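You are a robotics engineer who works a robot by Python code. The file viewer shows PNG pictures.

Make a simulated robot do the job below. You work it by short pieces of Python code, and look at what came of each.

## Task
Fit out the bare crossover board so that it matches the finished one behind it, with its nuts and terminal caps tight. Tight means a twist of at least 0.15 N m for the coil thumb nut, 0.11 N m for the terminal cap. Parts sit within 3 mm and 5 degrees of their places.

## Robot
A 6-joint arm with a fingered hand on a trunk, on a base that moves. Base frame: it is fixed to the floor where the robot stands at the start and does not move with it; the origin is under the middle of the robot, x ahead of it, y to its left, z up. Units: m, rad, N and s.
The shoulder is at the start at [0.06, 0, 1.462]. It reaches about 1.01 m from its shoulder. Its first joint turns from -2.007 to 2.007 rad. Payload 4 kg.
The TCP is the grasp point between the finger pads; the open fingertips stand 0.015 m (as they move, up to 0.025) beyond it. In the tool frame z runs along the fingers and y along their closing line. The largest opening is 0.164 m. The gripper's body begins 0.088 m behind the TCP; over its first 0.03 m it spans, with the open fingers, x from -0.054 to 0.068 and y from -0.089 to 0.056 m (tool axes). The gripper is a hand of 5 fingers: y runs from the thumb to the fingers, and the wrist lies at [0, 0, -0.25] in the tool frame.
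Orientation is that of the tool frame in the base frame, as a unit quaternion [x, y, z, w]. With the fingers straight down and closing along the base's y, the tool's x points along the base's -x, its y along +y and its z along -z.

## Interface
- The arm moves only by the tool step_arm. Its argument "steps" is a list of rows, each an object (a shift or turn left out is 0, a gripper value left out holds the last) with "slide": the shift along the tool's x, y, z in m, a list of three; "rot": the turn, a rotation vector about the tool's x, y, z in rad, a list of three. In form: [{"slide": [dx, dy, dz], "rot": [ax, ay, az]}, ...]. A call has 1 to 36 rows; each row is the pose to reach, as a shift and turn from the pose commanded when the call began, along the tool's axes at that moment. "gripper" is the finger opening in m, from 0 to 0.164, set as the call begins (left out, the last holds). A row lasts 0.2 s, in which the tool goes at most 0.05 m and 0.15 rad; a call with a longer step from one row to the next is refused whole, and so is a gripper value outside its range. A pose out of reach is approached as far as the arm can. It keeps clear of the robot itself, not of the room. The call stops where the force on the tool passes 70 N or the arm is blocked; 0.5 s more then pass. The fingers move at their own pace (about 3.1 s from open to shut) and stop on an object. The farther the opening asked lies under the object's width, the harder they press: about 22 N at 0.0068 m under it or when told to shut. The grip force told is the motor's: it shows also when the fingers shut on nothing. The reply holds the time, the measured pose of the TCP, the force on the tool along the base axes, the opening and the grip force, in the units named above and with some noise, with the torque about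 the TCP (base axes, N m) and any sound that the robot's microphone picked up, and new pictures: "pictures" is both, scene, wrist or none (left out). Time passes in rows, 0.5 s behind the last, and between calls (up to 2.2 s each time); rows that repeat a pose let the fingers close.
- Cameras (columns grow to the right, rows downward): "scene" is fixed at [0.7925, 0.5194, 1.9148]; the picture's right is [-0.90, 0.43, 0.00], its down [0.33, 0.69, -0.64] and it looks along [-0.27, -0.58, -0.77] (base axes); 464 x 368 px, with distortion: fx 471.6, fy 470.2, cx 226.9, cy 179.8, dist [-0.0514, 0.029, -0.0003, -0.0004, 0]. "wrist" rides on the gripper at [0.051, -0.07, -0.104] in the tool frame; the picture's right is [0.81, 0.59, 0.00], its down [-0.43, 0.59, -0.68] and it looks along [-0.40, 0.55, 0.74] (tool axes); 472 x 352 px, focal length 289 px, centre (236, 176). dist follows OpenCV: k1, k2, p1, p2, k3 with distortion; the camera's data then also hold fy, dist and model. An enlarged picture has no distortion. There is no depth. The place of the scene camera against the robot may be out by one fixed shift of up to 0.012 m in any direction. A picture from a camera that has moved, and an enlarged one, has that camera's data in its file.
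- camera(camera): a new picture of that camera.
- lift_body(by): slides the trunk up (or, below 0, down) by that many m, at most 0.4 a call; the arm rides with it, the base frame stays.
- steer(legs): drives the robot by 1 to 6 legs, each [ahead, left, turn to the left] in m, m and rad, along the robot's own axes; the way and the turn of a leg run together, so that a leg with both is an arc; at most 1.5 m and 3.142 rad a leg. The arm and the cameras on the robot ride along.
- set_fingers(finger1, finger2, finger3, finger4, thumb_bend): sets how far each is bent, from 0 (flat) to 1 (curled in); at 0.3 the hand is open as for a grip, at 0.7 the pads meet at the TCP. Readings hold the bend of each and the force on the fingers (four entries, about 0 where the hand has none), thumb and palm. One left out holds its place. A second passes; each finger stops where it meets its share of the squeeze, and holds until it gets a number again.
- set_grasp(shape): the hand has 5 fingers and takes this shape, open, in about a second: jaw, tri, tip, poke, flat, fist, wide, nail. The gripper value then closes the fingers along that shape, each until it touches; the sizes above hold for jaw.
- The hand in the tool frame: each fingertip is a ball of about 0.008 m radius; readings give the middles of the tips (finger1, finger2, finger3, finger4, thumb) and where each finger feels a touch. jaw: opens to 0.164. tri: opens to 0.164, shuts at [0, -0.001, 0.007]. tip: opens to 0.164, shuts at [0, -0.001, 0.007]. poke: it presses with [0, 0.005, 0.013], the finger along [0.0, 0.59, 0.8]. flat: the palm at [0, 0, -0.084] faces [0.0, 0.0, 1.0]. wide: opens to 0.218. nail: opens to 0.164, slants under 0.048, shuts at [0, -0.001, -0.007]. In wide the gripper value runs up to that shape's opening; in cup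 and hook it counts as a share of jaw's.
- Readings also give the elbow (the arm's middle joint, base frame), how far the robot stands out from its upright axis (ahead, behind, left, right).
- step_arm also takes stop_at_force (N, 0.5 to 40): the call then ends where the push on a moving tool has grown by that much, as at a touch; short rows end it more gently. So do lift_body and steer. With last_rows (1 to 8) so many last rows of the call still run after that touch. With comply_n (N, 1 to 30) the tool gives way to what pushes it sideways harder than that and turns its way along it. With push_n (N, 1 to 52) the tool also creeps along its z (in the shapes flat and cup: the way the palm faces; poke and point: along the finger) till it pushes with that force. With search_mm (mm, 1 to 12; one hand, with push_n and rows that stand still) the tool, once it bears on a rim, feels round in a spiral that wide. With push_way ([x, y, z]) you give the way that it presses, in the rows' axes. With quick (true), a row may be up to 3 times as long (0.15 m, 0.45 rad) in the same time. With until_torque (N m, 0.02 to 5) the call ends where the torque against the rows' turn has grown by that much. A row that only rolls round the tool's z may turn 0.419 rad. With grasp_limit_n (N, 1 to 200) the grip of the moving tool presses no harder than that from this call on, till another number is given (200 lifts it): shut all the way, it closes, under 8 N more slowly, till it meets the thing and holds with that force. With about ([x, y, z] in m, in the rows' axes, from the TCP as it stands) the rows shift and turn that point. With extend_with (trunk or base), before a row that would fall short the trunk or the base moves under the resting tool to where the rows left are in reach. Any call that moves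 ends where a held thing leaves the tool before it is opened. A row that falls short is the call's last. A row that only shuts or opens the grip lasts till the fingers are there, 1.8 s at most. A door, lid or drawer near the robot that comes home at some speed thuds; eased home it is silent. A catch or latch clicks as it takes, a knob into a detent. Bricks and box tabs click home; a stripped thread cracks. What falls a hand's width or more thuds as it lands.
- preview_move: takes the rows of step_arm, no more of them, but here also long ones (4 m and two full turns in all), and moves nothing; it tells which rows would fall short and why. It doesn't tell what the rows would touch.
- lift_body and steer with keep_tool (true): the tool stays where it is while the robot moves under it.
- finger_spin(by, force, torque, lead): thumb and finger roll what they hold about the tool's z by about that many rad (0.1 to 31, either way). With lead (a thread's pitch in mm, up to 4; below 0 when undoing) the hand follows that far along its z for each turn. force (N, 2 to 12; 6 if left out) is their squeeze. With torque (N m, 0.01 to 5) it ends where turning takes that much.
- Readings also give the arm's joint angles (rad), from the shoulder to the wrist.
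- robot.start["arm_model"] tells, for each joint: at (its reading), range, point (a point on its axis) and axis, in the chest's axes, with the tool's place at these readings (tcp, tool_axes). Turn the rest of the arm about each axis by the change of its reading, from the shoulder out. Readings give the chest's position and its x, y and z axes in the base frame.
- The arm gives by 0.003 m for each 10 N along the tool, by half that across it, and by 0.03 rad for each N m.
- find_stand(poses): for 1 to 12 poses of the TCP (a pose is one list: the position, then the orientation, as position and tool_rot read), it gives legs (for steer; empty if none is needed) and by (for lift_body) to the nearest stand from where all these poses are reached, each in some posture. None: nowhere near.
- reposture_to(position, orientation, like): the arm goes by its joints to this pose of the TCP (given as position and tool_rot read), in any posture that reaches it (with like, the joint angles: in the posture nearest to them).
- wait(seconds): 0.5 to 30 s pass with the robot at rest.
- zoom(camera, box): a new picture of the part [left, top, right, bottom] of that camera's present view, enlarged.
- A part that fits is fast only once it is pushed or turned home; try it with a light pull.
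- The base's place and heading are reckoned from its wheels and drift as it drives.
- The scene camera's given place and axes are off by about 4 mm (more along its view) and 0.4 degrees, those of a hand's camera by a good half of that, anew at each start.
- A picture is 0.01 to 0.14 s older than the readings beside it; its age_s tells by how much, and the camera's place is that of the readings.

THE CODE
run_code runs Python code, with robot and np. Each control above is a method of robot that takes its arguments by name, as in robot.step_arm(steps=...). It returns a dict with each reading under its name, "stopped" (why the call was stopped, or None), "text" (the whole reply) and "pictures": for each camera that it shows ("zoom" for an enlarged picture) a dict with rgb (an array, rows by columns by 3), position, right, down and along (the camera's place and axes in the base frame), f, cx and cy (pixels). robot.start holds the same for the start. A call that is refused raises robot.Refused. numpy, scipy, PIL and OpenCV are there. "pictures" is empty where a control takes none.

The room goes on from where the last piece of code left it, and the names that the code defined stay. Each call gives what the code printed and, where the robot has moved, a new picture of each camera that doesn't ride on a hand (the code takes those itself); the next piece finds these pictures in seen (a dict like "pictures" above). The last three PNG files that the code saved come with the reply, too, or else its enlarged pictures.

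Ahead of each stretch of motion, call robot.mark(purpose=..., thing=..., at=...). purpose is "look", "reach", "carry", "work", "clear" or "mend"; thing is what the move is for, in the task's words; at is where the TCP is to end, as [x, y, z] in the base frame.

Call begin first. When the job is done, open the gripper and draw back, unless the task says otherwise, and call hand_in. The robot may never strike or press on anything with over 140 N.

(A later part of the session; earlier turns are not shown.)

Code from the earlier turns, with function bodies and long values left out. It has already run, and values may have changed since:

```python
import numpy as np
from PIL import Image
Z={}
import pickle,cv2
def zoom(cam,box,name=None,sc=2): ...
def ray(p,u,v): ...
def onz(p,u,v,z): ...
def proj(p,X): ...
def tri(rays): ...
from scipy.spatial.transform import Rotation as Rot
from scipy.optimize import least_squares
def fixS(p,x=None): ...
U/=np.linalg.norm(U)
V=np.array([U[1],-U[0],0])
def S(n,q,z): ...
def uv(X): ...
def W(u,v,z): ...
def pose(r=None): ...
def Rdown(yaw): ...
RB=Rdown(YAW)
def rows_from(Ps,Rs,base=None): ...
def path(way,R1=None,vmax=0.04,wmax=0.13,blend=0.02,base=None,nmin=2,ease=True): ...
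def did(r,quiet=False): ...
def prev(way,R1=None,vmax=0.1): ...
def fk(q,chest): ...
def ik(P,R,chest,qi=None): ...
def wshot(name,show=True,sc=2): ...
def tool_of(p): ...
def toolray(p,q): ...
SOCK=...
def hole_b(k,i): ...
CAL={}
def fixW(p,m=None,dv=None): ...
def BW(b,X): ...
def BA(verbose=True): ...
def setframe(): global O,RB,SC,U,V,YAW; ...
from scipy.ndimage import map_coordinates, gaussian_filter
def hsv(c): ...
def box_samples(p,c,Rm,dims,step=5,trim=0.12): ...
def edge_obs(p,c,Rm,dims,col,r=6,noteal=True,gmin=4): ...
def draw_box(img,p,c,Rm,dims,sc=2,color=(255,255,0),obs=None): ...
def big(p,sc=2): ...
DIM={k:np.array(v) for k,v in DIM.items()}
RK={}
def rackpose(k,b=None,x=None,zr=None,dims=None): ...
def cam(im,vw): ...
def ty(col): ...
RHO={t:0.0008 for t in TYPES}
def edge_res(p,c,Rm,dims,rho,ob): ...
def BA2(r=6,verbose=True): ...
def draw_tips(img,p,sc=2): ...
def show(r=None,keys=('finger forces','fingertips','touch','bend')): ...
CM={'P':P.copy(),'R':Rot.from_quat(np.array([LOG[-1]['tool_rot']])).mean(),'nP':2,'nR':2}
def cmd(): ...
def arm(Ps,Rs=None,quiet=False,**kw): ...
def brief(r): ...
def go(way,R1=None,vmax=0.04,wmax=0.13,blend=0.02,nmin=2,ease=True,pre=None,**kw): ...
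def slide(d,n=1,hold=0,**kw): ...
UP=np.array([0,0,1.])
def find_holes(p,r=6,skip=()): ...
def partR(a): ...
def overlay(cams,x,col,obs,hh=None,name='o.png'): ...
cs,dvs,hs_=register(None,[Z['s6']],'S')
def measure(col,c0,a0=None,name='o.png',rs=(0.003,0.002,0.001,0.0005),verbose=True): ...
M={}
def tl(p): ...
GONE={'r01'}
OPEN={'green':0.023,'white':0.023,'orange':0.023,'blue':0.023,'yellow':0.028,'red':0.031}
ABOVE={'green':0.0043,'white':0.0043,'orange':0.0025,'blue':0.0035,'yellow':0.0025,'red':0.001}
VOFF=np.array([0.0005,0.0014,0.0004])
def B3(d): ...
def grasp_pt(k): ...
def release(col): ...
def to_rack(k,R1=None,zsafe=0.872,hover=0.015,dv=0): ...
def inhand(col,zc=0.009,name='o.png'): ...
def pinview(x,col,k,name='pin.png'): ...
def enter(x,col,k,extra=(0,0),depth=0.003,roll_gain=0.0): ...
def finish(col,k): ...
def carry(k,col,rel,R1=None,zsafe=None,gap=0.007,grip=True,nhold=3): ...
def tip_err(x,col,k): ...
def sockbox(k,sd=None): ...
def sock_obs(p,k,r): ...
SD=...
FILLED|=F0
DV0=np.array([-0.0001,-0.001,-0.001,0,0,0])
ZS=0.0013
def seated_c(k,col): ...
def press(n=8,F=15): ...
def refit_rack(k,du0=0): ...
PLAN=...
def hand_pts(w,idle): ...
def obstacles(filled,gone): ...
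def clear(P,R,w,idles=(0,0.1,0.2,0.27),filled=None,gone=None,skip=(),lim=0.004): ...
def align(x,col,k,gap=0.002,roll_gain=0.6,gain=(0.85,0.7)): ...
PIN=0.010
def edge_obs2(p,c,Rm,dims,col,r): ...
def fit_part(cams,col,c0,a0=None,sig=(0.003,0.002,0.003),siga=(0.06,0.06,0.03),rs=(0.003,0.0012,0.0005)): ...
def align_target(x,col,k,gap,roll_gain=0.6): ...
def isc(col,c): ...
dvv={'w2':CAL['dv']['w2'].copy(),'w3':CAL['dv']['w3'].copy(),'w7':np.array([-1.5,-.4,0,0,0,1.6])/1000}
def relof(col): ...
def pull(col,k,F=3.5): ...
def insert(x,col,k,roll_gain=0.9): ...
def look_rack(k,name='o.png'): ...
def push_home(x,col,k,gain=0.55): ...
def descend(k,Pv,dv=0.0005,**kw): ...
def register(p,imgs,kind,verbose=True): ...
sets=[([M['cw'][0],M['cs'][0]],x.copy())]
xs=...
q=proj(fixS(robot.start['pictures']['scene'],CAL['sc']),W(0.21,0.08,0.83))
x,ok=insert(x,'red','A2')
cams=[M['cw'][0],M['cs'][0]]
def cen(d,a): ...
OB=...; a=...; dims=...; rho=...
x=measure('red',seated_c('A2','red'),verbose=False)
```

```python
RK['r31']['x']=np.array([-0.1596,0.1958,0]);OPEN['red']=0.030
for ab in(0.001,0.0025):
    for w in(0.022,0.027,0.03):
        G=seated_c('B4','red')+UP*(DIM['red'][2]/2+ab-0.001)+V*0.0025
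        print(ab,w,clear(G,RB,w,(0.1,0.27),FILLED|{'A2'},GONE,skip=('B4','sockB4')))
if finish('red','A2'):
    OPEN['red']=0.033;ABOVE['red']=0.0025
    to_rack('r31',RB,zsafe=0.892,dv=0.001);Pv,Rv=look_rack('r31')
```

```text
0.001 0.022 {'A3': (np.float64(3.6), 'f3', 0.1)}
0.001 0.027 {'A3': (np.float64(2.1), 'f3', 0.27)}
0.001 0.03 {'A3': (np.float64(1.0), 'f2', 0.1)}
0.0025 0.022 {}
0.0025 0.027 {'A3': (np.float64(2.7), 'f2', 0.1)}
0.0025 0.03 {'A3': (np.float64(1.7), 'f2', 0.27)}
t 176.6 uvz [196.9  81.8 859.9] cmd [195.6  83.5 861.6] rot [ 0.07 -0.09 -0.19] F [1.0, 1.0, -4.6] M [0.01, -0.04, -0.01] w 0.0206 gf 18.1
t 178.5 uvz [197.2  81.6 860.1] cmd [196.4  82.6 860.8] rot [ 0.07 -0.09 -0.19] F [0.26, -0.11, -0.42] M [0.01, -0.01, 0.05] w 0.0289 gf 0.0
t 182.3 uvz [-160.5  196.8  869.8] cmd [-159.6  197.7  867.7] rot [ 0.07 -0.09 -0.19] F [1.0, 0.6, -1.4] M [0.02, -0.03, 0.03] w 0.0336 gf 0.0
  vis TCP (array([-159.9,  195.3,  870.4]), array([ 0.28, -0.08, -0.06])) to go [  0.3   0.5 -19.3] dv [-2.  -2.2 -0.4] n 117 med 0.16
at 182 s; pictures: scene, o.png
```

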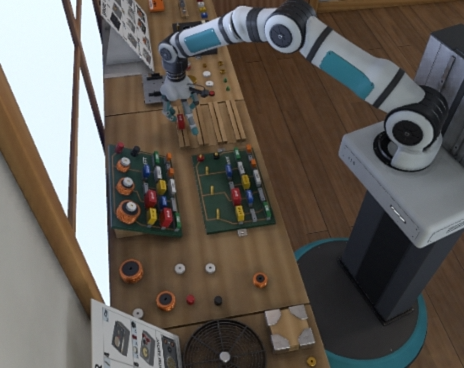

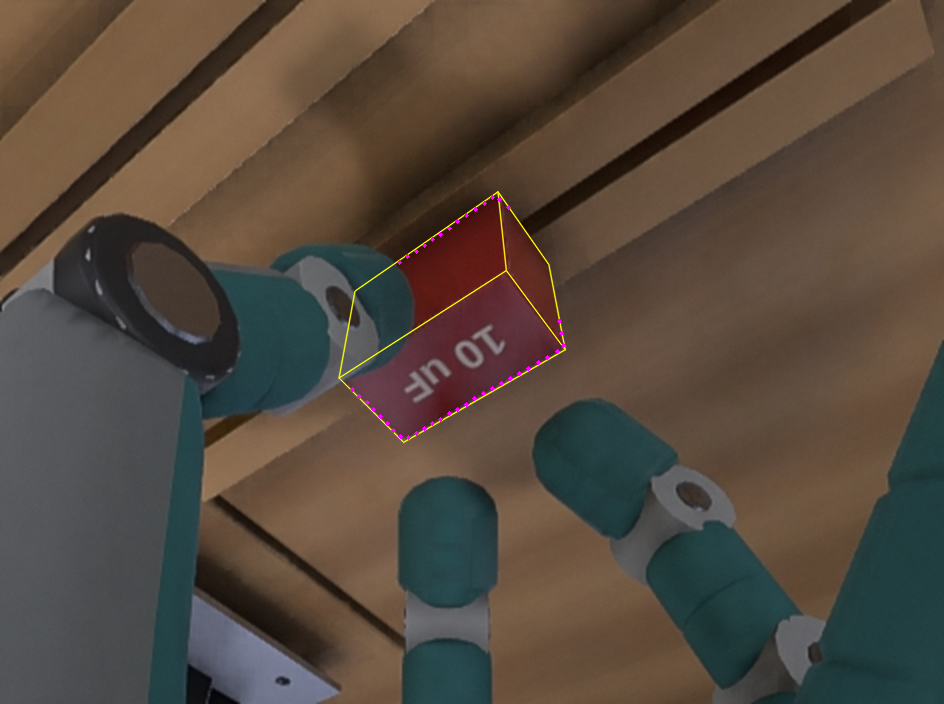

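```python
descend('r31',Pv,dv=0.0015);show(keys=('touch',));GONE.add('r31')
c0=carry('B4','red',relof('red')-V*0.001,RB,zsafe=0.914,nhold=4);show()
x=measure('red',c0);pinview(x,'red','B4')
```

```text
t 183.3 uvz [-159.5  200.4  848.9] cmd [-159.3  199.9  848.5] rot [ 0.    0.   -0.19] F [0.1, 0.5, 0.7] M [0.0, -0.01, -0.04] w 0.0336 gf 0.0
  rows 21
t 189.2 uvz [250.9  44.7 876.3] cmd [252.1  43.  877.3] rot [-0.21  0.27  0.23] F [-0.5, 0.2, -1.0] M [0.04, 0.04, -0.03] w 0.02 gf 18.0
    finger forces [0.1, 9.1, 11.1, 0.0, 20.2, 0.1]
    fingertips [[0.0893, -0.0288, 0.005], [0.0099, 0.0143, 0.0042], [-0.0098, 0.0137, 0.0062], [-0.0887, -0.0293, 0.0043], [0.0003, -0.0165, 0.007]]
    touch [None, [0.0103, 0.0088, 0.0052], [-0.0107, 0.0091, 0.0061], None, [0.0, -0.0123, 0.007]]
    bend [0.27, 0.66, 0.66, 0.27, 0.66]
  reg W [0, 2] 92 177 [ 0.75 -1.55 -0.35  0.29 -0.2  -1.22] med 0.11
  reg S [2] 0 0 [ 0.   -0.12 -0.09  0.    0.    0.  ] med 0.33
  part [251.3  42.8 860.8] tip [252.2  43.3 833.7] deg [-0.97 -1.81  0.08] sd [0.05 0.06 0.1 ] [0.2 0.2 0.2] n [62, 34] med 0.19 rel [ -0.8  -0.2 -16.5]
at 189 s; pictures: scene, o.png, pin.png
```

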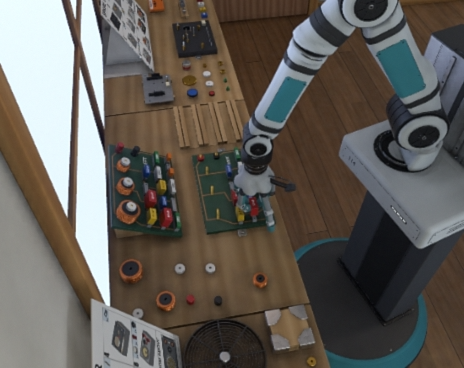

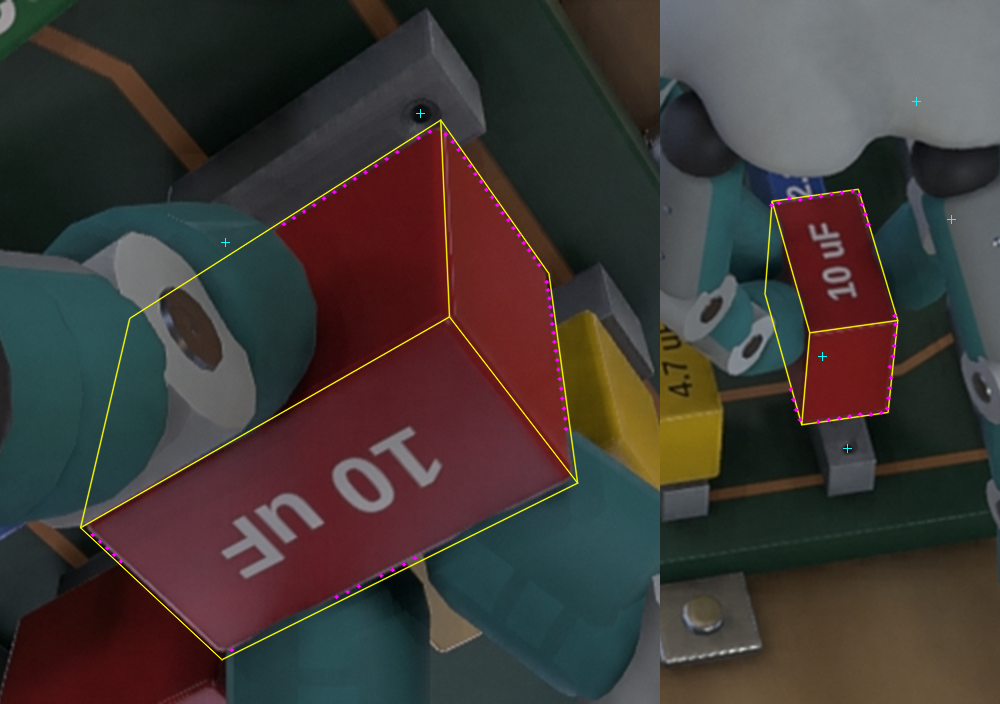

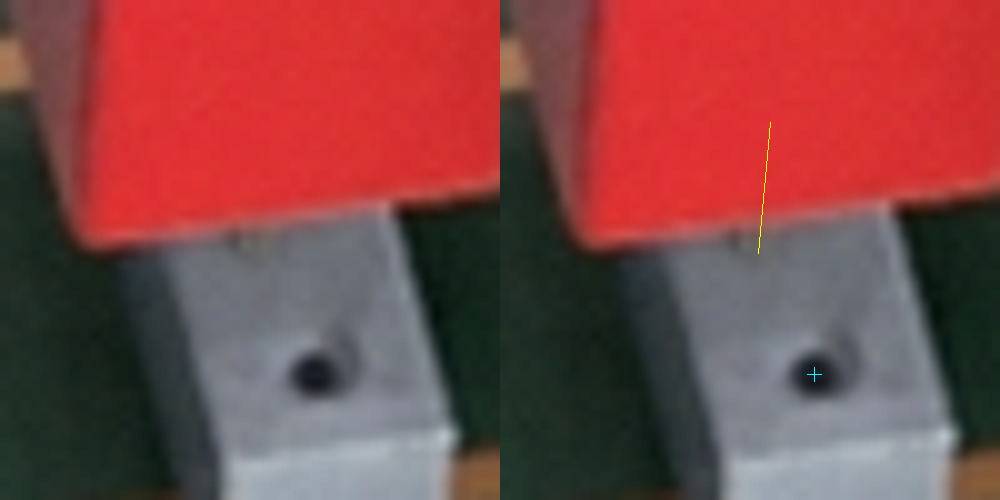

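```python
def align_target(x,col,k,gap,roll_gain=0.6):
    a=x[3:];Rp=partR(a);dead=np.radians([2.5,2.6,1.0])
    want=np.where(np.abs(a)<dead,a,a*[1-roll_gain,0.4,0.1])
    dR=Rot.from_matrix(partR(want)@Rp.T)
    tip=x[:3]+Rp@np.array([0,0,-DIM[col][2]/2-PIN])
    goal=BW(CAL['b'],np.array([SOCK[k][0]/1000+0.0002,SOCK[k][1]/1000,ZS+gap]))
    M['want']=want
    return goal+dR.apply(CM['P']-tip),dR*CM['R']
x,ok=insert(x,'red','B4');print(ok)
```

```text
t 189.9 uvz [251.4  40.8 869.1] cmd [252.   40.7 869.9] rot [-0.21  0.27  0.23] F [0.1, 0.4, 0.0] M [0.02, -0.02, -0.01] w 0.0199 gf 18.0
  part [251.3  40.  853.7] tip [252.1  40.1 826.6] deg [-0.15 -1.56  0.28] sd [0.05 0.05 0.1 ] [0.2 0.2 0.2] n [65, 34] med 0.17 rel [ -0.7  -0.7 -16.2]
  tip error [0.1 0.1]
t 190.8 uvz [253.   40.7 866.3] cmd [252.1  40.7 864.9] rot [-0.21  0.27  0.23] F [0.2, -0.3, 3.6] M [-0.06, 0.01, -0.02] w 0.0195 gf 18.3
  part [252.3  39.7 850.6] tip [252.8  39.7 823.5] deg [-0.04 -1.17  0.25] sd [0.05 0.05 0.09] [0.2 0.2 0.2] n [63, 34] med 0.25 rel [  0.2  -1.  -14.3]
t 192.6 uvz [252.1  39.8 857. ] cmd [252.1  39.8 857. ] rot [-0.3   0.2   0.23] F [-0.1, -0.78, 6.86] M [-0.04, 0.06, -0.04] w 0.0202 gf 18.2
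    heard: snap
  part [252.4  39.7 842. ] tip [252.5  39.8 814.9] deg [-0.29 -0.32  0.36] sd [0.05 0.06 0.09] [0.2 0.2 0.2] n [62, 31] med 0.25 rel [ 0.3 -0.1 -9.2]
  over seat 0.34
True
at 193 s; pictures: scene, pin.png, o.png
```

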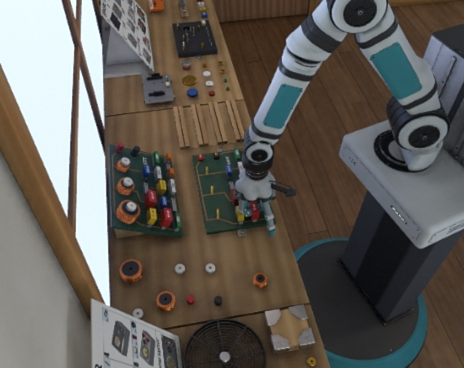

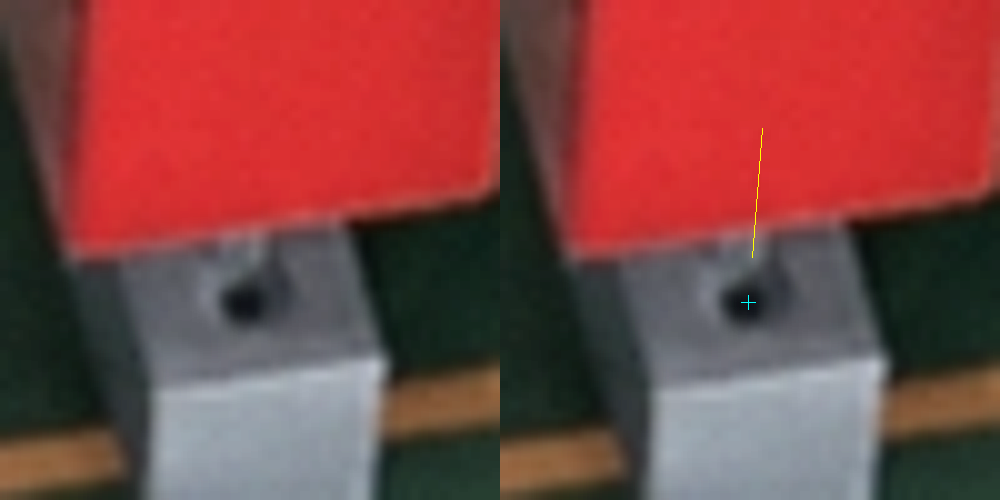

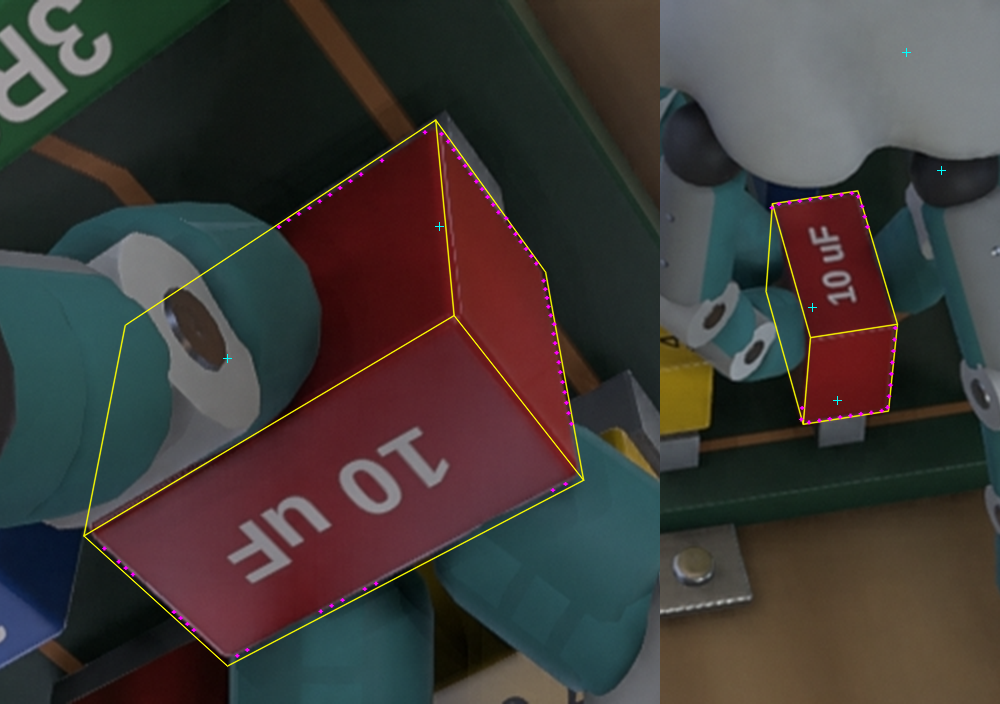

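```python
zoom('scene',[165,250,242,312],'n1')
zoom('scene',[110,250,187,325],'n2')
zoom('scene',[85,285,325,368],'n3')
```

```text
at 193 s; pictures: n1.png, n2.png, n3.png
```

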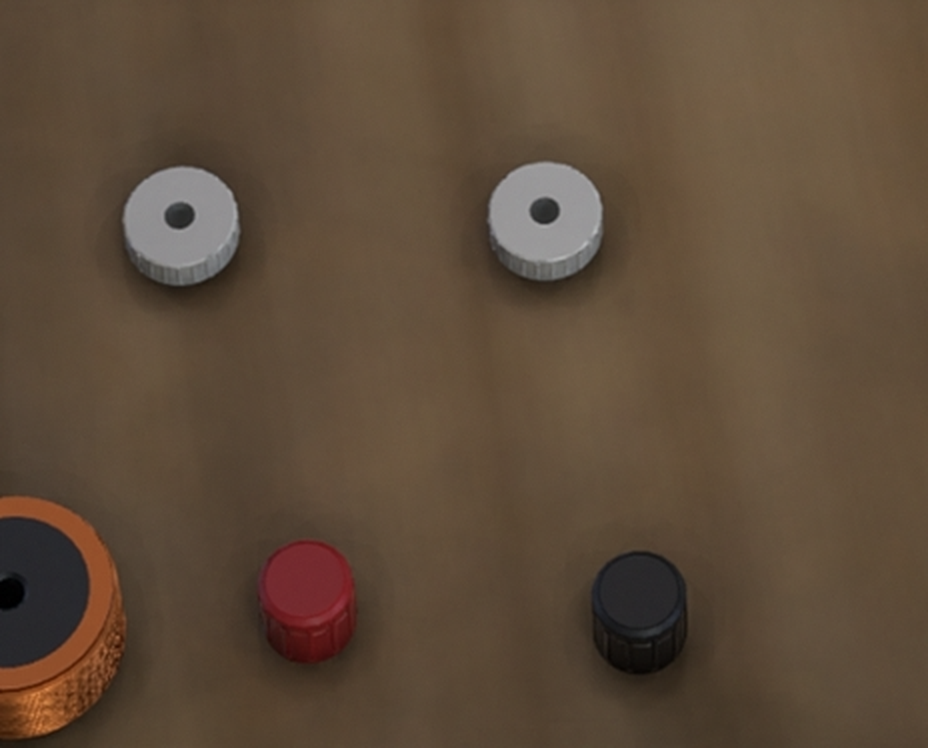

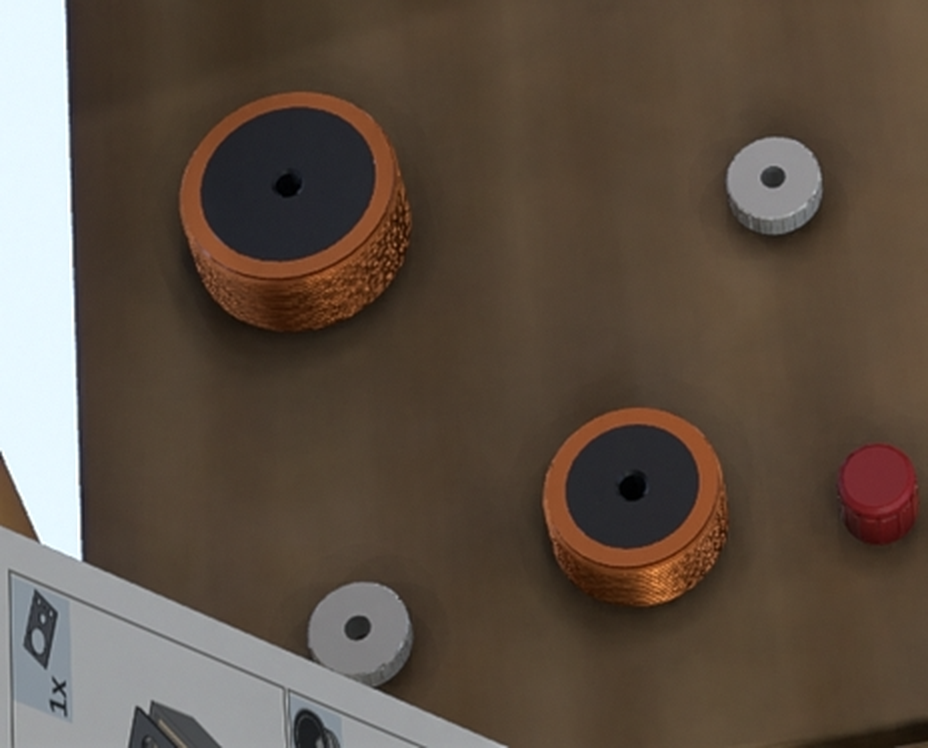

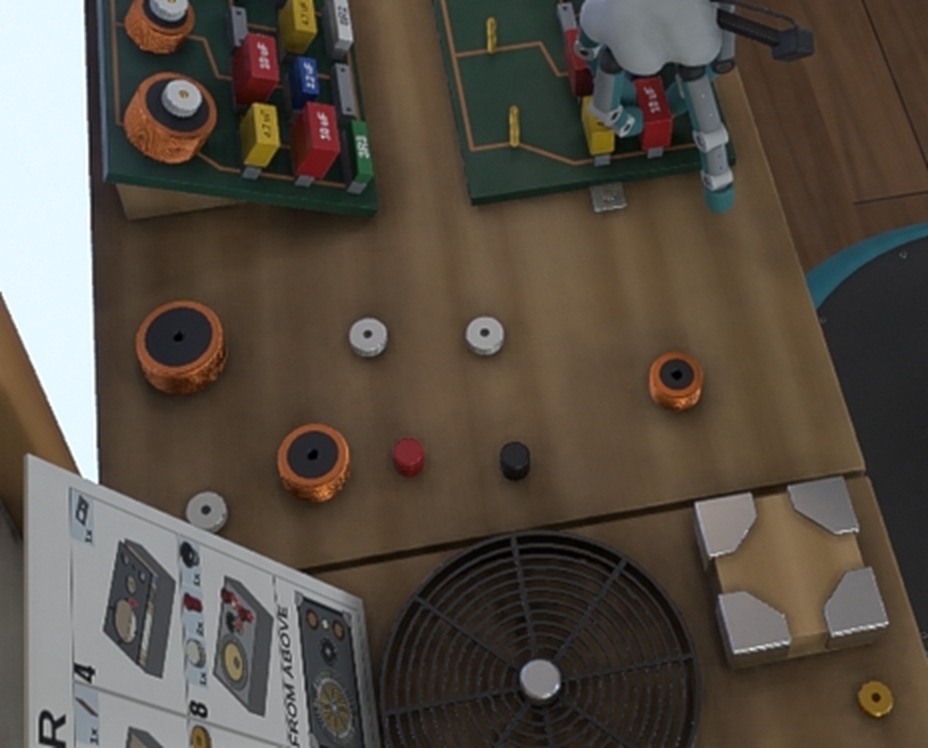

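```python
zt=0.8018
b=S('n3',(365,600),zt);print('card foot',uv(b))
o,d=ray(fixS(Z['n3']),27/2,456/2);t=((b-o)@U)/(d@U);print('card top',uv(o+t*d))
print('fan centre',uv(S('n3',(539,679),0.82)),'rim',uv(S('n3',(515,533),0.81)),uv(S('n3',(384,670),0.81)))
print('box',uv(S('n3',(697,502),0.83)),uv(S('n3',(843,480),0.83)))
def cyl_samples(p,c,ax,r,h,n=72):
    # c: centre of the bottom; returns silhouette samples (angle, level)
    e1=np.cross(ax,[0,1.,0]);e1/=np.linalg.norm(e1);e2=np.cross(ax,e1);out=[]
    for th in np.linspace(0,2*np.pi,n,endpoint=False):
        e=np.cos(th)*e1+np.sin(th)*e2;facing=(p['position']-(c+r*e))@e>0
        out.append((th,0. if facing else 1.))
    v=p['position']-c;v-=ax*(v@ax);dist=np.linalg.norm(v);t0=np.arctan2(v@e2,v@e1)
    if dist>r*1.05:
        for sg in(-1,1):
            for lv in np.linspace(0.15,0.85,8): out.append((t0+sg*np.arccos(r/dist),lv))
    return np.array(out)
def cyl_pts(c,ax,r,h,sm):
    e1=np.cross(ax,[0,1.,0]);e1/=np.linalg.norm(e1);e2=np.cross(ax,e1)
    E=np.cos(sm[:,:1])*e1+np.sin(sm[:,:1])*e2;return c+r*E+sm[:,1:2]*h*ax,E
def cyl_obs(p,c,ax,r,h,test,rr,sm=None,noteal=True,gmin=3):
    sm=cyl_samples(p,c,ax,r,h) if sm is None else sm
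    X,E=cyl_pts(c,ax,r,h,sm);Q=proj(p,X);side=(sm[:,1]>0)&(sm[:,1]<1)
    T=proj(p,X+0.0005*np.where(side[:,None],ax,np.cross(ax,E)))-Q;N=np.c_[T[:,1],-T[:,0]];N/=np.linalg.norm(N,axis=1)[:,None]
    N*=np.sign(((proj(p,X+0.0005*E)-Q)*N).sum(1))[:,None]
    im=gaussian_filter(p['rgb'].astype(float),(0.7,0.7,0));Hh,Ww=im.shape[:2]
    R_=max(2,int(rr*p['f']/((c-p['position'])@p['along'])));ts=np.arange(-R_-3,R_+3.01,0.25);res=[]
    for s_,q,n in zip(sm,Q,N):
        pts=q+ts[:,None]*n-0.5
        if pts.min()<0 or pts[:,0].max()>Ww-1 or pts[:,1].max()>Hh-1: continue
        C=np.stack([map_coordinates(im[...,k],[pts[:,1],pts[:,0]],order=1) for k in range(3)],1)
        g=np.zeros(len(ts));g[2:-2]=np.linalg.norm(C[4:]-C[:-4],axis=1);ins=test(C);tl_=isc('teal',C)
        I=np.arange(12,len(ts)-12);ok=ins[I-10]&~ins[I+10]&(g[I]>=g[I-1])&(g[I]>=g[I+1])&(g[I]>gmin)
        if noteal: ok&=~tl_[I+11]
        if not ok.any(): continue
        i=I[np.argmax(g[I]*ok)];w=np.clip(g[i-5:i+6]-0.5*g[i],0,None);res.append((s_,q+(w*ts[i-5:i+6]).sum()/w.sum()*n,n))
    return tuple(np.array([a[k] for a in res]) for k in range(3)) if len(res)>3 else None
def cyl_res(p,c,ax,r,h,ob): return ((ob[1]-proj(p,cyl_pts(c,ax,r,h,ob[0])[0]))*ob[2]).sum(1)
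def draw_cyl(img,p,c,ax,r,h,obs=None,color=(255,255,0),sc=2):
    th=np.linspace(0,2*np.pi,60)
    for lv in(0,1):
        Q=proj(p,cyl_pts(c,ax,r,h,np.c_[th,th*0+lv])[0])*sc-.5;cv2.polylines(img,[(Q*16).astype(np.int32)],False,color,1,cv2.LINE_AA,4)
    if obs is not None:
        for q in obs[1]: cv2.circle(img,tuple(((q*sc-.5)*16).astype(int).tolist()),24,(255,0,255),-1,cv2.LINE_AA,4)
def T_nut(C): h,s,v=hsv(C).T;return (s<0.2)&(v>0.25)
def T_red(C): h,s,v=hsv(C).T;return ((h>335)|(h<8))&(s>0.4)
def T_blk(C): h,s,v=hsv(C).T;return ((v<0.27)&((s<0.25)|((h>195)&(h<300))))|(v<0.05)
def T_coil(C): h,s,v=hsv(C).T;return (h>8)&(h<30)&(s>0.62)
LOOSE={'nutA':('n1',(179,215),0.0127,0.009,T_nut),'nutB':('n1',(545,210),0.0127,0.009,T_nut),'nutC':('n2',(357,628),0.0127,0.009,T_nut),
 'capR':('n1',(307,580),0.01,0.019,T_red),'capK':('n1',(640,590),0.01,0.019,T_blk),
 'coilL':('n2',(287,184),0.028,0.028,T_coil),'coilM':('n2',(632,486),0.0225,0.023,T_coil),'coilS':('e',(675,338),0.018,0.0185,T_coil)}
LP={};imgs={n:big(Z[n]) for n in('n1','n2','e')}
for k,(im,q,r_,h,T) in LOOSE.items():
    p=fixS(Z[im]);c=S(im,q,zt+h);z=np.r_[c[:2],r_,h]
    for rr in(0.002,0.001):
        ob=cyl_obs(p,np.r_[z[:2],zt],UP,z[2],z[3],T,rr)
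        z=least_squares(lambda z:np.r_[cyl_res(p,np.r_[z[:2],zt],UP,z[2],z[3],ob),(z[3]-h)/0.003],z,loss='soft_l1',x_scale=0.001).x
    LP[k]=dict(c=np.r_[z[:2],zt],r=z[2],h=z[3],T=T);draw_cyl(imgs[im],p,LP[k]['c'],UP,z[2],z[3],ob)
    print(k,(uv(LP[k]['c'])*1000).round(1),'dia',round(z[2]*2000,1),'h',round(z[3]*1000,1),len(ob[0]))
for n in('n1','n2'): Image.fromarray(imgs[n]).save('o_'+n+'.png')
```

```text
card foot [0.5604 0.292  0.8018]
card top [0.5604 0.445  1.0624]
fan centre [0.6349 0.1947 0.82  ] rim [0.5379 0.1923 0.81  ] [0.6089 0.2857 0.81  ]
box [0.5474 0.0765 0.83  ] [ 0.55  -0.019  0.83 ]
nutA [378.4 267.2 801.8] dia 24.9 h 8.3 87
nutB [391.9 187.7 801.8] dia 24.8 h 8.5 86
nutC [486.2 385.3 801.8] dia 24.7 h 8.6 68
capR [474.6 252.  801.8] dia 19.5 h 17.6 87
capK [489.6 183.8 801.8] dia 19.9 h 16.6 53
coilL [367.8 393.4 801.8] dia 56.6 h 26.6 80
coilM [466.6 313.3 801.8] dia 45.3 h 18.7 82
coilS [451.9  66.7 801.8] dia 34.9 h 15.8 77
at 193 s; pictures: o_n1.png, o_n2.png
```

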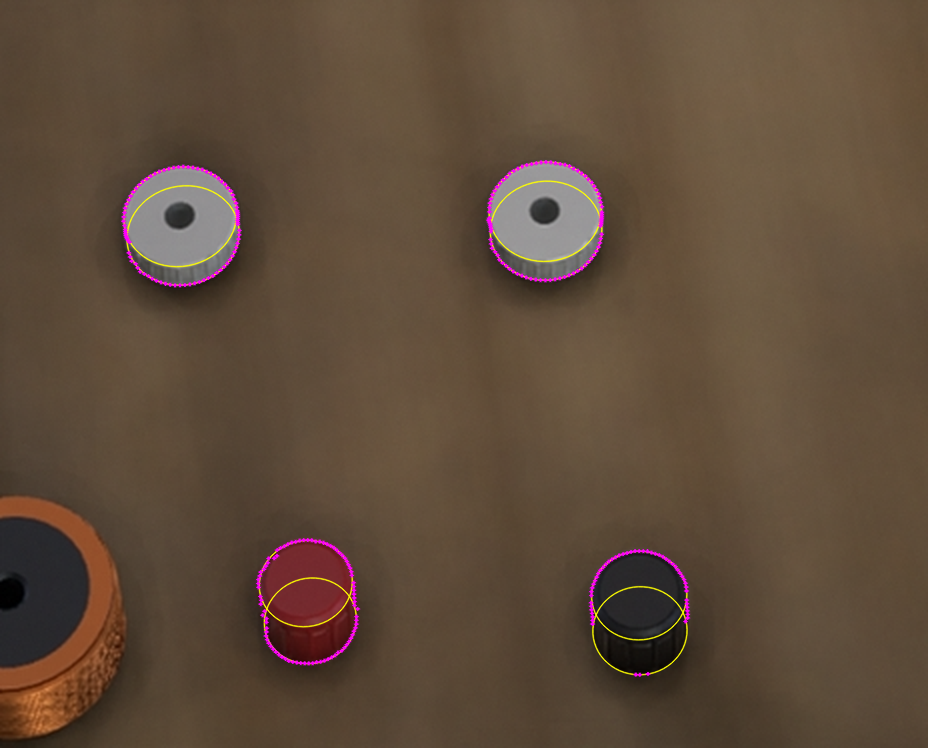

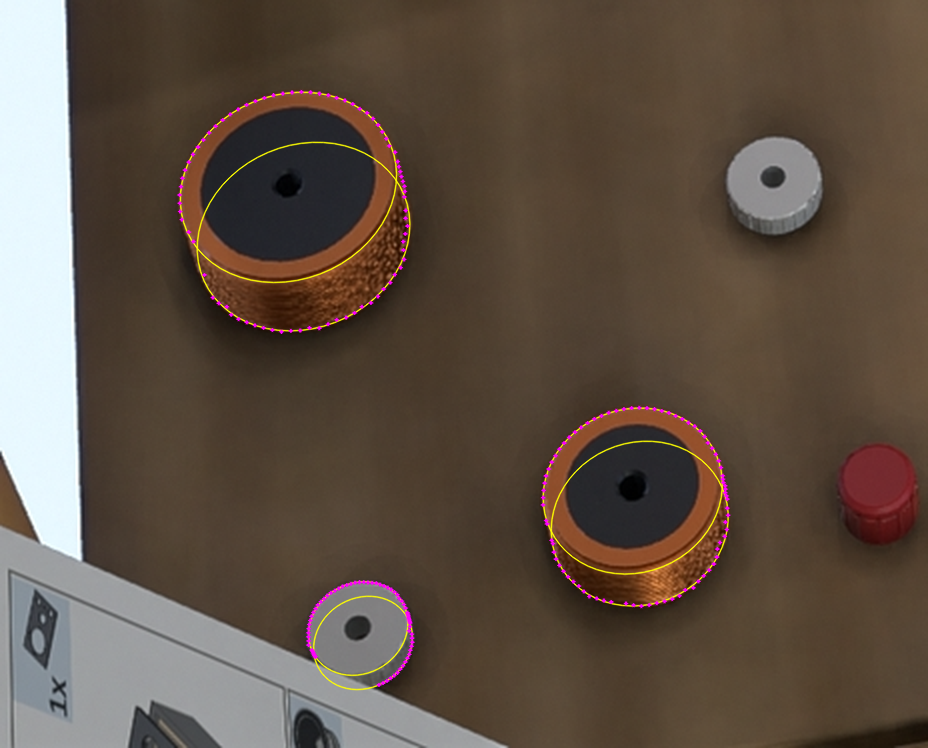

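```python
def T_brass(C): h,s,v=hsv(C).T;return (h>33)&(h<62)&(s>0.4)&(v>0.18)
ZB=CAL['b'][2]+SD[3]-SD[2];print('board top',ZB)
ST={'s0':[0.070,0.1435,0.034],'s1':[0.150,0.142,0.038],'s2':[0.240,0.140,0.045],'tK':[0.0035,0.1035,0.020],'tR':[0.0035,0.1535,0.020]}
vw=[cam('b3','S'),cam('b1','S'),cam('b2','S'),cam('w0a','w0'),fixW(Z['w2a'],None,dvv['w2']),fixW(Z['w2b'],None,dvv['w2']),cs[0]]
imgs=[big(p) for p in vw]
for k in ST:
    z=np.r_[ST[k],0.0026];z0=0.009 if k[0]=='t' else 0.0
    for rr in(0.002,0.001):
        OB=[]
        for j,p in enumerate(vw):
            c=W(z[0],z[1],ZB+z0);sm=cyl_samples(p,c,UP,z[3],z[2]-z0,n=16)
            side=sm[(sm[:,1]>0)&(sm[:,1]<1)];sm=np.r_[sm[sm[:,1]==1],side,side+[0,0.04]]
            ob=cyl_obs(p,c,UP,z[3],z[2]-z0,T_brass,rr,sm=sm)
            if ob is not None: OB.append((j,ob))
        f=lambda z:np.concatenate([cyl_res(vw[j],W(z[0],z[1],ZB+z0),UP,z[3],z[2]-z0,ob) for j,ob in OB])
        s=least_squares(f,z,loss='soft_l1',f_scale=0.5,x_scale=0.001);z=s.x
    ST[k]=z.copy();print(k,(z*1000).round(2),[(j,len(o[0])) for j,o in OB],np.median(np.abs(s.fun)).round(2))
    for j,ob in OB: draw_cyl(imgs[j],vw[j],W(z[0],z[1],ZB+z0),UP,z[3],z[2]-z0,ob)
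Image.fromarray(imgs[0]).save('o1.png');Image.fromarray(imgs[3]).save('o2.png')
for k,T,q in(('tR',T_red,0),('tK',T_blk,0)):
    z=np.r_[ST[k][:2],0.0105,0.008]
    for rr in(0.002,0.001):
        OB=[(p,cyl_obs(p,W(z[0],z[1],ZB),UP,z[2],z[3],T,rr)) for p in vw];OB=[o for o in OB if o[1] is not None]
        z=least_squares(lambda z:np.concatenate([cyl_res(p,W(z[0],z[1],ZB),UP,z[2],z[3],ob) for p,ob in OB]),z,loss='soft_l1',f_scale=0.5,x_scale=0.001).x
    print(k,'base',(z*1000).round(2),[len(o[1][0]) for o in OB])
```

```text
board top 0.8123521189377034
s0 [ 70.21 143.91  32.41   3.12] [(0, 40), (1, 39), (3, 40), (6, 40)] 0.15
s1 [150.25 141.95  36.4    3.1 ] [(0, 40), (1, 40), (2, 40), (3, 40), (4, 5), (6, 32)] 0.19
s2 [240.17 140.01  42.12   3.08] [(2, 40), (3, 40)] 0.15
tK [  4.28 103.92  19.05   3.14] [(0, 40), (1, 40), (3, 40), (6, 40)] 0.16
tR [  4.17 153.9   19.35   3.09] [(0, 40), (4, 40), (5, 40), (6, 20)] 0.12
tR base [  4.14 153.91  10.72   9.26] [79, 79, 78, 42]
tK base [  4.17 103.96  10.81   8.72] [60, 62, 43, 66]
at 193 s; pictures: o1.png, o2.png
```

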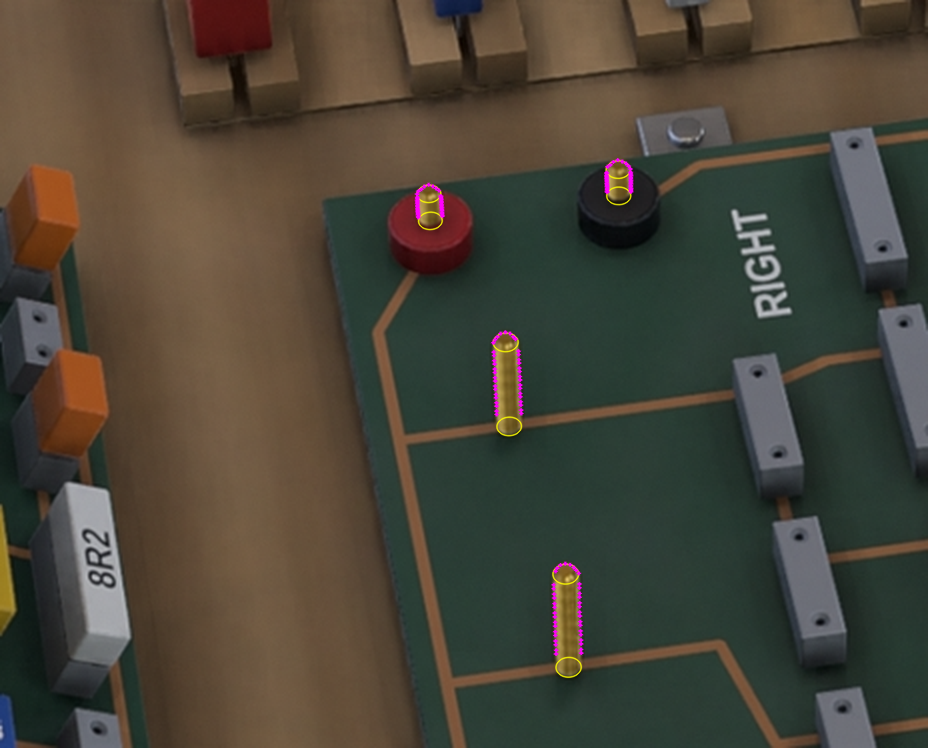

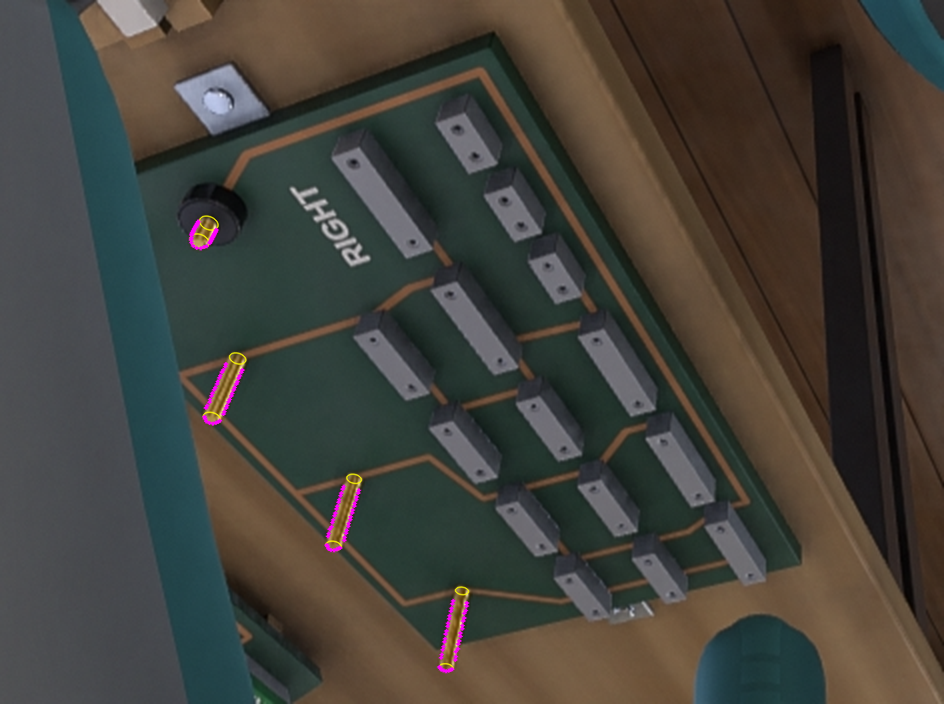

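```python
ST={'s0':(0.0701,0.144,0.0335),'s1':(0.1501,0.142,0.0375),'s2':(0.2401,0.140,0.0435),'tK':(0.0041,0.104,0.0203),'tR':(0.0041,0.154,0.0203)}
OPEN['red']=0.028
if finish('red','B4'):
    G=LP['capK']['c']+UP*0.021
    robot.mark(purpose='reach',thing='black terminal cap',at=list(G))
    P=CM['P']
    go([P+UP*0.035,P+UP*0.05+U*0.05+V*0.03],RB,pre=[P+UP*0.008],blend=0.02)
    did(robot.set_grasp(shape='jaw'));show(keys=('fingertips','bend','joint angles'))
    zoom('scene',[190,135,300,240],'t')
```

```text
t 193.4 uvz [251.3  40.7 860.8] cmd [252.1  39.8 859.5] rot [-0.21  0.27  0.23] F [1.0, -0.5, -7.8] M [-0.03, -0.04, -0.08] w 0.0192 gf 17.8
t 195.8 uvz [251.3  40.9 860.4] cmd [251.7  40.4 860. ] rot [-0.21  0.27  0.23] F [0.03, -0.56, -0.43] M [-0.02, -0.02, 0.01] w 0.0287 gf 0.1
t 197.2 uvz [302.4  69.7 912.9] cmd [301.9  70.1 910.9] rot [-0.09 -0.07  0.14] F [0.4, 0.1, 0.0] M [0.02, 0.03, 0.02] w 0.029 gf 0.1
t 198.1 uvz [302.   69.6 912.7] cmd [301.9  70.1 910.9] rot [-0.16  0.02  0.23] F [0.7, 0.5, -0.6] M [0.0, 0.01, 0.0] w 0.1549 gf 0.0
    fingertips [[0.0854, -0.0279, 0.006], [0.0508, 0.0724, 0.0068], [-0.0518, 0.0717, 0.007], [-0.087, -0.0283, 0.0065], [0.0003, -0.0883, 0.0068]]
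    bend [0.3, 0.31, 0.31, 0.29, 0.32]
    joint angles [0.297, 0.368, 0.0, 2.316, -0.002, 0.454, -0.037]
at 198 s; pictures: scene, t.png
```

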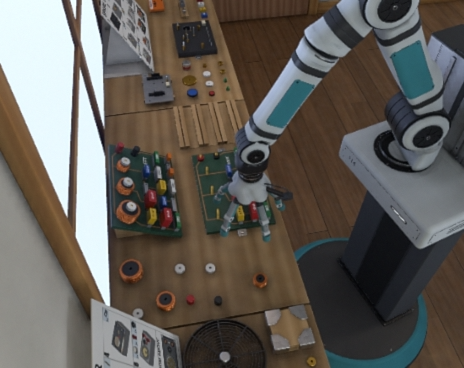

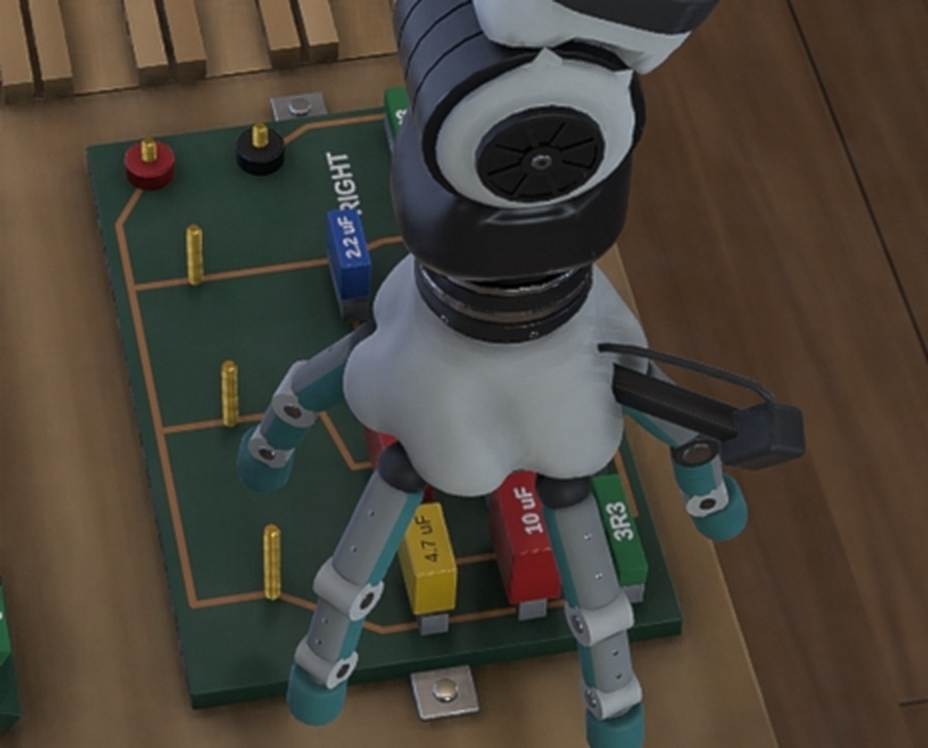

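```python
def Ryaw(a): return Rot.from_rotvec(UP*a)*RB
def yaw_now(R=None):
    R=R or CM['R'];x=R.apply([1,0,0]);return np.arctan2(-(x@V),x@U)
def path_yaw(way,dyaw,vmax=0.04,wmax=0.14,blend=0.02,base=None,level=True):
    # like path, with a turn about the vertical that may pass half a turn
    p0,R0=base or cmd();y0=yaw_now(R0);tilt=(R0*Ryaw(y0).inv()).as_rotvec()
    n1=len(path(way,R0,vmax,1,blend,base=(p0,R0))[0]);n=max(n1,int(np.ceil(abs(dyaw)/wmax))+1)
    L=sum(np.linalg.norm(b-a) for a,b in zip([p0]+list(way[:-1]),way))
    Ps,_=path(way,R0,vmax,1,blend,base=(p0,R0),nmin=n)
    w=np.ones(len(Ps))
    if len(Ps)>=3: w[0]=w[-1]=0.5
    s=np.cumsum(w)/w.sum()
    return list(Ps),[Rot.from_rotvec(tilt*((1-t) if level else 1))*Ryaw(y0+dyaw*t) for t in s]
def rows_from(Ps,Rs,base=None):
    p0,R0=base or pose();out=[];prev=np.zeros(3)
    for P,R in zip(Ps,Rs):
        rv=(R0.inv()*R).as_rotvec();a=np.linalg.norm(rv)
        if a>1e-6:
            rv=min([rv/a*(a+2*np.pi*k) for k in(-1,0,1)],key=lambda v:np.linalg.norm(v-prev))
        prev=rv;out.append({'slide':[float(a) for a in R0.inv().apply(P-p0)],'rot':[float(a) for a in rv]})
    return out
G=LP['capK']['c']+UP*0.021
Ps,Rs=path_yaw([G+UP*0.075,G+UP*0.045]+B3(VOFF),0.9,vmax=0.025)
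arm(Ps+[Ps[-1]],Rs+[Rs[-1]],gripper=0.033);show(keys=('fingertips','joint angles'))
p=wshot('w8');wa=zoom('wrist',[160,35,340,169],'w8a')
```

```text
t 201.1 uvz [490.7 185.9 867.3] cmd [490.2 185.4 868. ] rot [ 0.14 -0.19 51.59] F [-0.1, -0.4, -0.2] M [0.02, 0.02, -0.02] w 0.0328 gf 0.1
    fingertips [[0.023, -0.0073, 0.0069], [0.014, 0.0192, 0.0066], [-0.0133, 0.0186, 0.0063], [-0.0222, -0.0071, 0.0061], [-0.0006, -0.0245, 0.0069]]
    joint angles [-0.08, 0.73, 0.0, 1.812, -0.005, 0.602, -0.553]
at 201 s; pictures: scene, w8.png, w8a.png
```

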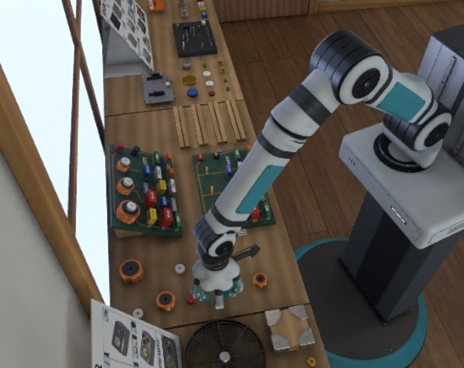

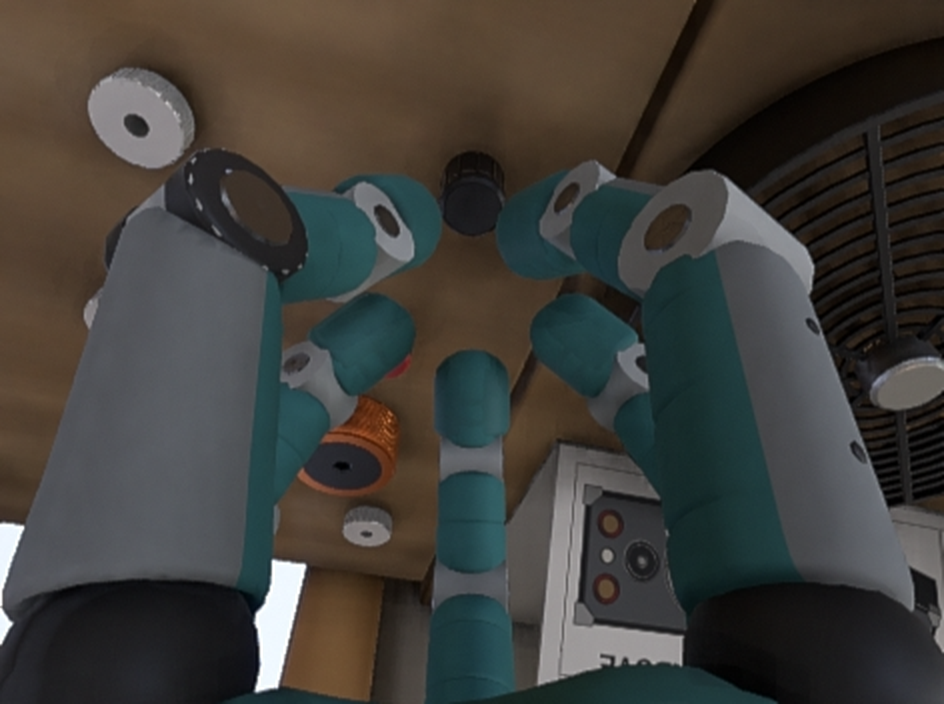

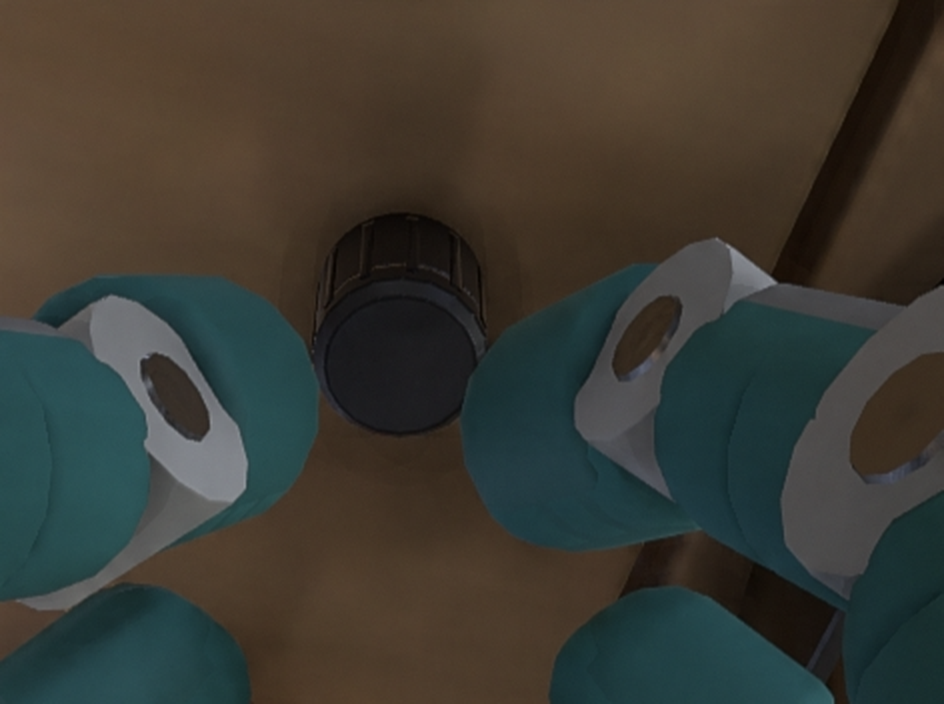

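```python
zoom('wrist',[30,20,130,95],'w8b');zoom('wrist',[135,190,235,280],'w8c')
pw=fixW(Z['w8'],None,DV0)
hub,e=tri([ray(pw,908/2,382/2),ray(fixS(Z['n3']),539/2,679/2)]);print('hub',uv(hub),e)
for z in(0.812,0.82,0.83,0.84):
    c=np.r_[hub[:2],z]
    print(z,[round(np.linalg.norm(onz(pw,q[0]/2,q[1]/2,z)-c)*1000,1) for q in[(875,117),(790,165),(940,97)]],[round(np.linalg.norm(S('n3',q,z)-c)*1000,1) for q in[(515,537),(625,560),(384,670),(700,660)]])
print('rim foot',[round(np.linalg.norm((onz(pw,q[0]/2,q[1]/2,zt)-hub)[:2])*1000,1) for q in[(700,160),(800,82),(900,45)]])
q=lambda n,t:fixW(Z[n],None,np.r_[t,0,0,0])
items=[('nutB','w8b','n1'),('capK','w8a','n1'),('nutC','w8c','n2')]
t=DV0[:3].copy();zs={k:np.r_[LP[k]['c'][:2],LP[k]['r'],LP[k]['h']] for k,_,_ in items}
for rr in(0.003,0.0015,0.0008):
    OB=[(k,n,w_,cyl_obs(q(n,t) if w_ else fixS(Z[n]),np.r_[zs[k][:2],zt],UP,zs[k][2],zs[k][3],LP[k]['T'],rr)) for k,a,b in items for n,w_ in((a,1),(b,0))]
    OB=[o for o in OB if o[3] is not None];ks_=[i[0] for i in items]
    def f(z):
        return np.r_[np.concatenate([cyl_res(q(n,z[:3]) if w_ else fixS(Z[n]),np.r_[z[3+4*ks_.index(k):][:2],zt],UP,*z[5+4*ks_.index(k):][:2],ob)/(1.5 if w_ else .5) for k,n,w_,ob in OB]),(z[:3]-DV0[:3])/0.001]
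    z=least_squares(f,np.r_[t,np.concatenate([zs[k] for k in ks_])],loss='soft_l1',x_scale=0.001).x;t=z[:3]
    for i,k in enumerate(ks_): zs[k]=z[3+4*i:7+4*i]
print(t*1000,tl(q('w8',t)))
for k in ks_: print(k,(uv(np.r_[zs[k][:2],zt])*1000).round(1),(zs[k][2:]*[2000,1000]).round(1))
for k,n,w_,ob in OB:
    if w_ and k!='nutC':
        img=big(Z[n]);draw_cyl(img,q(n,t),np.r_[zs[k][:2],zt],UP,*zs[k][2:],ob);Image.fromarray(img).save('o_'+n+'.png')
```

```text
hub [0.6415 0.1948 0.8375] [np.float64(0.001173044650329379), np.float64(0.0011730446503293089)]
0.812 [np.float64(85.0), np.float64(82.4), np.float64(85.5)] [np.float64(100.1), np.float64(99.0), np.float64(96.3), np.float64(99.1)]
0.82 [np.float64(89.9), np.float64(88.1), np.float64(89.6)] [np.float64(96.7), np.float64(96.0), np.float64(95.2), np.float64(97.9)]
0.83 [np.float64(96.2), np.float64(95.2), np.float64(95.1)] [np.float64(92.5), np.float64(92.3), np.float64(94.0), np.float64(96.4)]
0.84 [np.float64(102.8), np.float64(102.3), np.float64(101.1)] [np.float64(88.2), np.float64(88.6), np.float64(92.9), np.float64(95.0)]
rim foot [np.float64(96.0), np.float64(98.8), np.float64(97.8)]
[ 0.883  -2.1003 -2.7182] (array([488.6, 185.8, 866.5]), array([ 0.41, -0.3 , 51.78]))
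nutB [391.8 187.7 801.8] [25.  8.]
capK [487.9 183.5 801.8] [20.  13.3]
nutC [486.3 385.3 801.8] [24.8  8.5]
at 201 s; pictures: w8c.png, o_w8b.png, o_w8a.png
```

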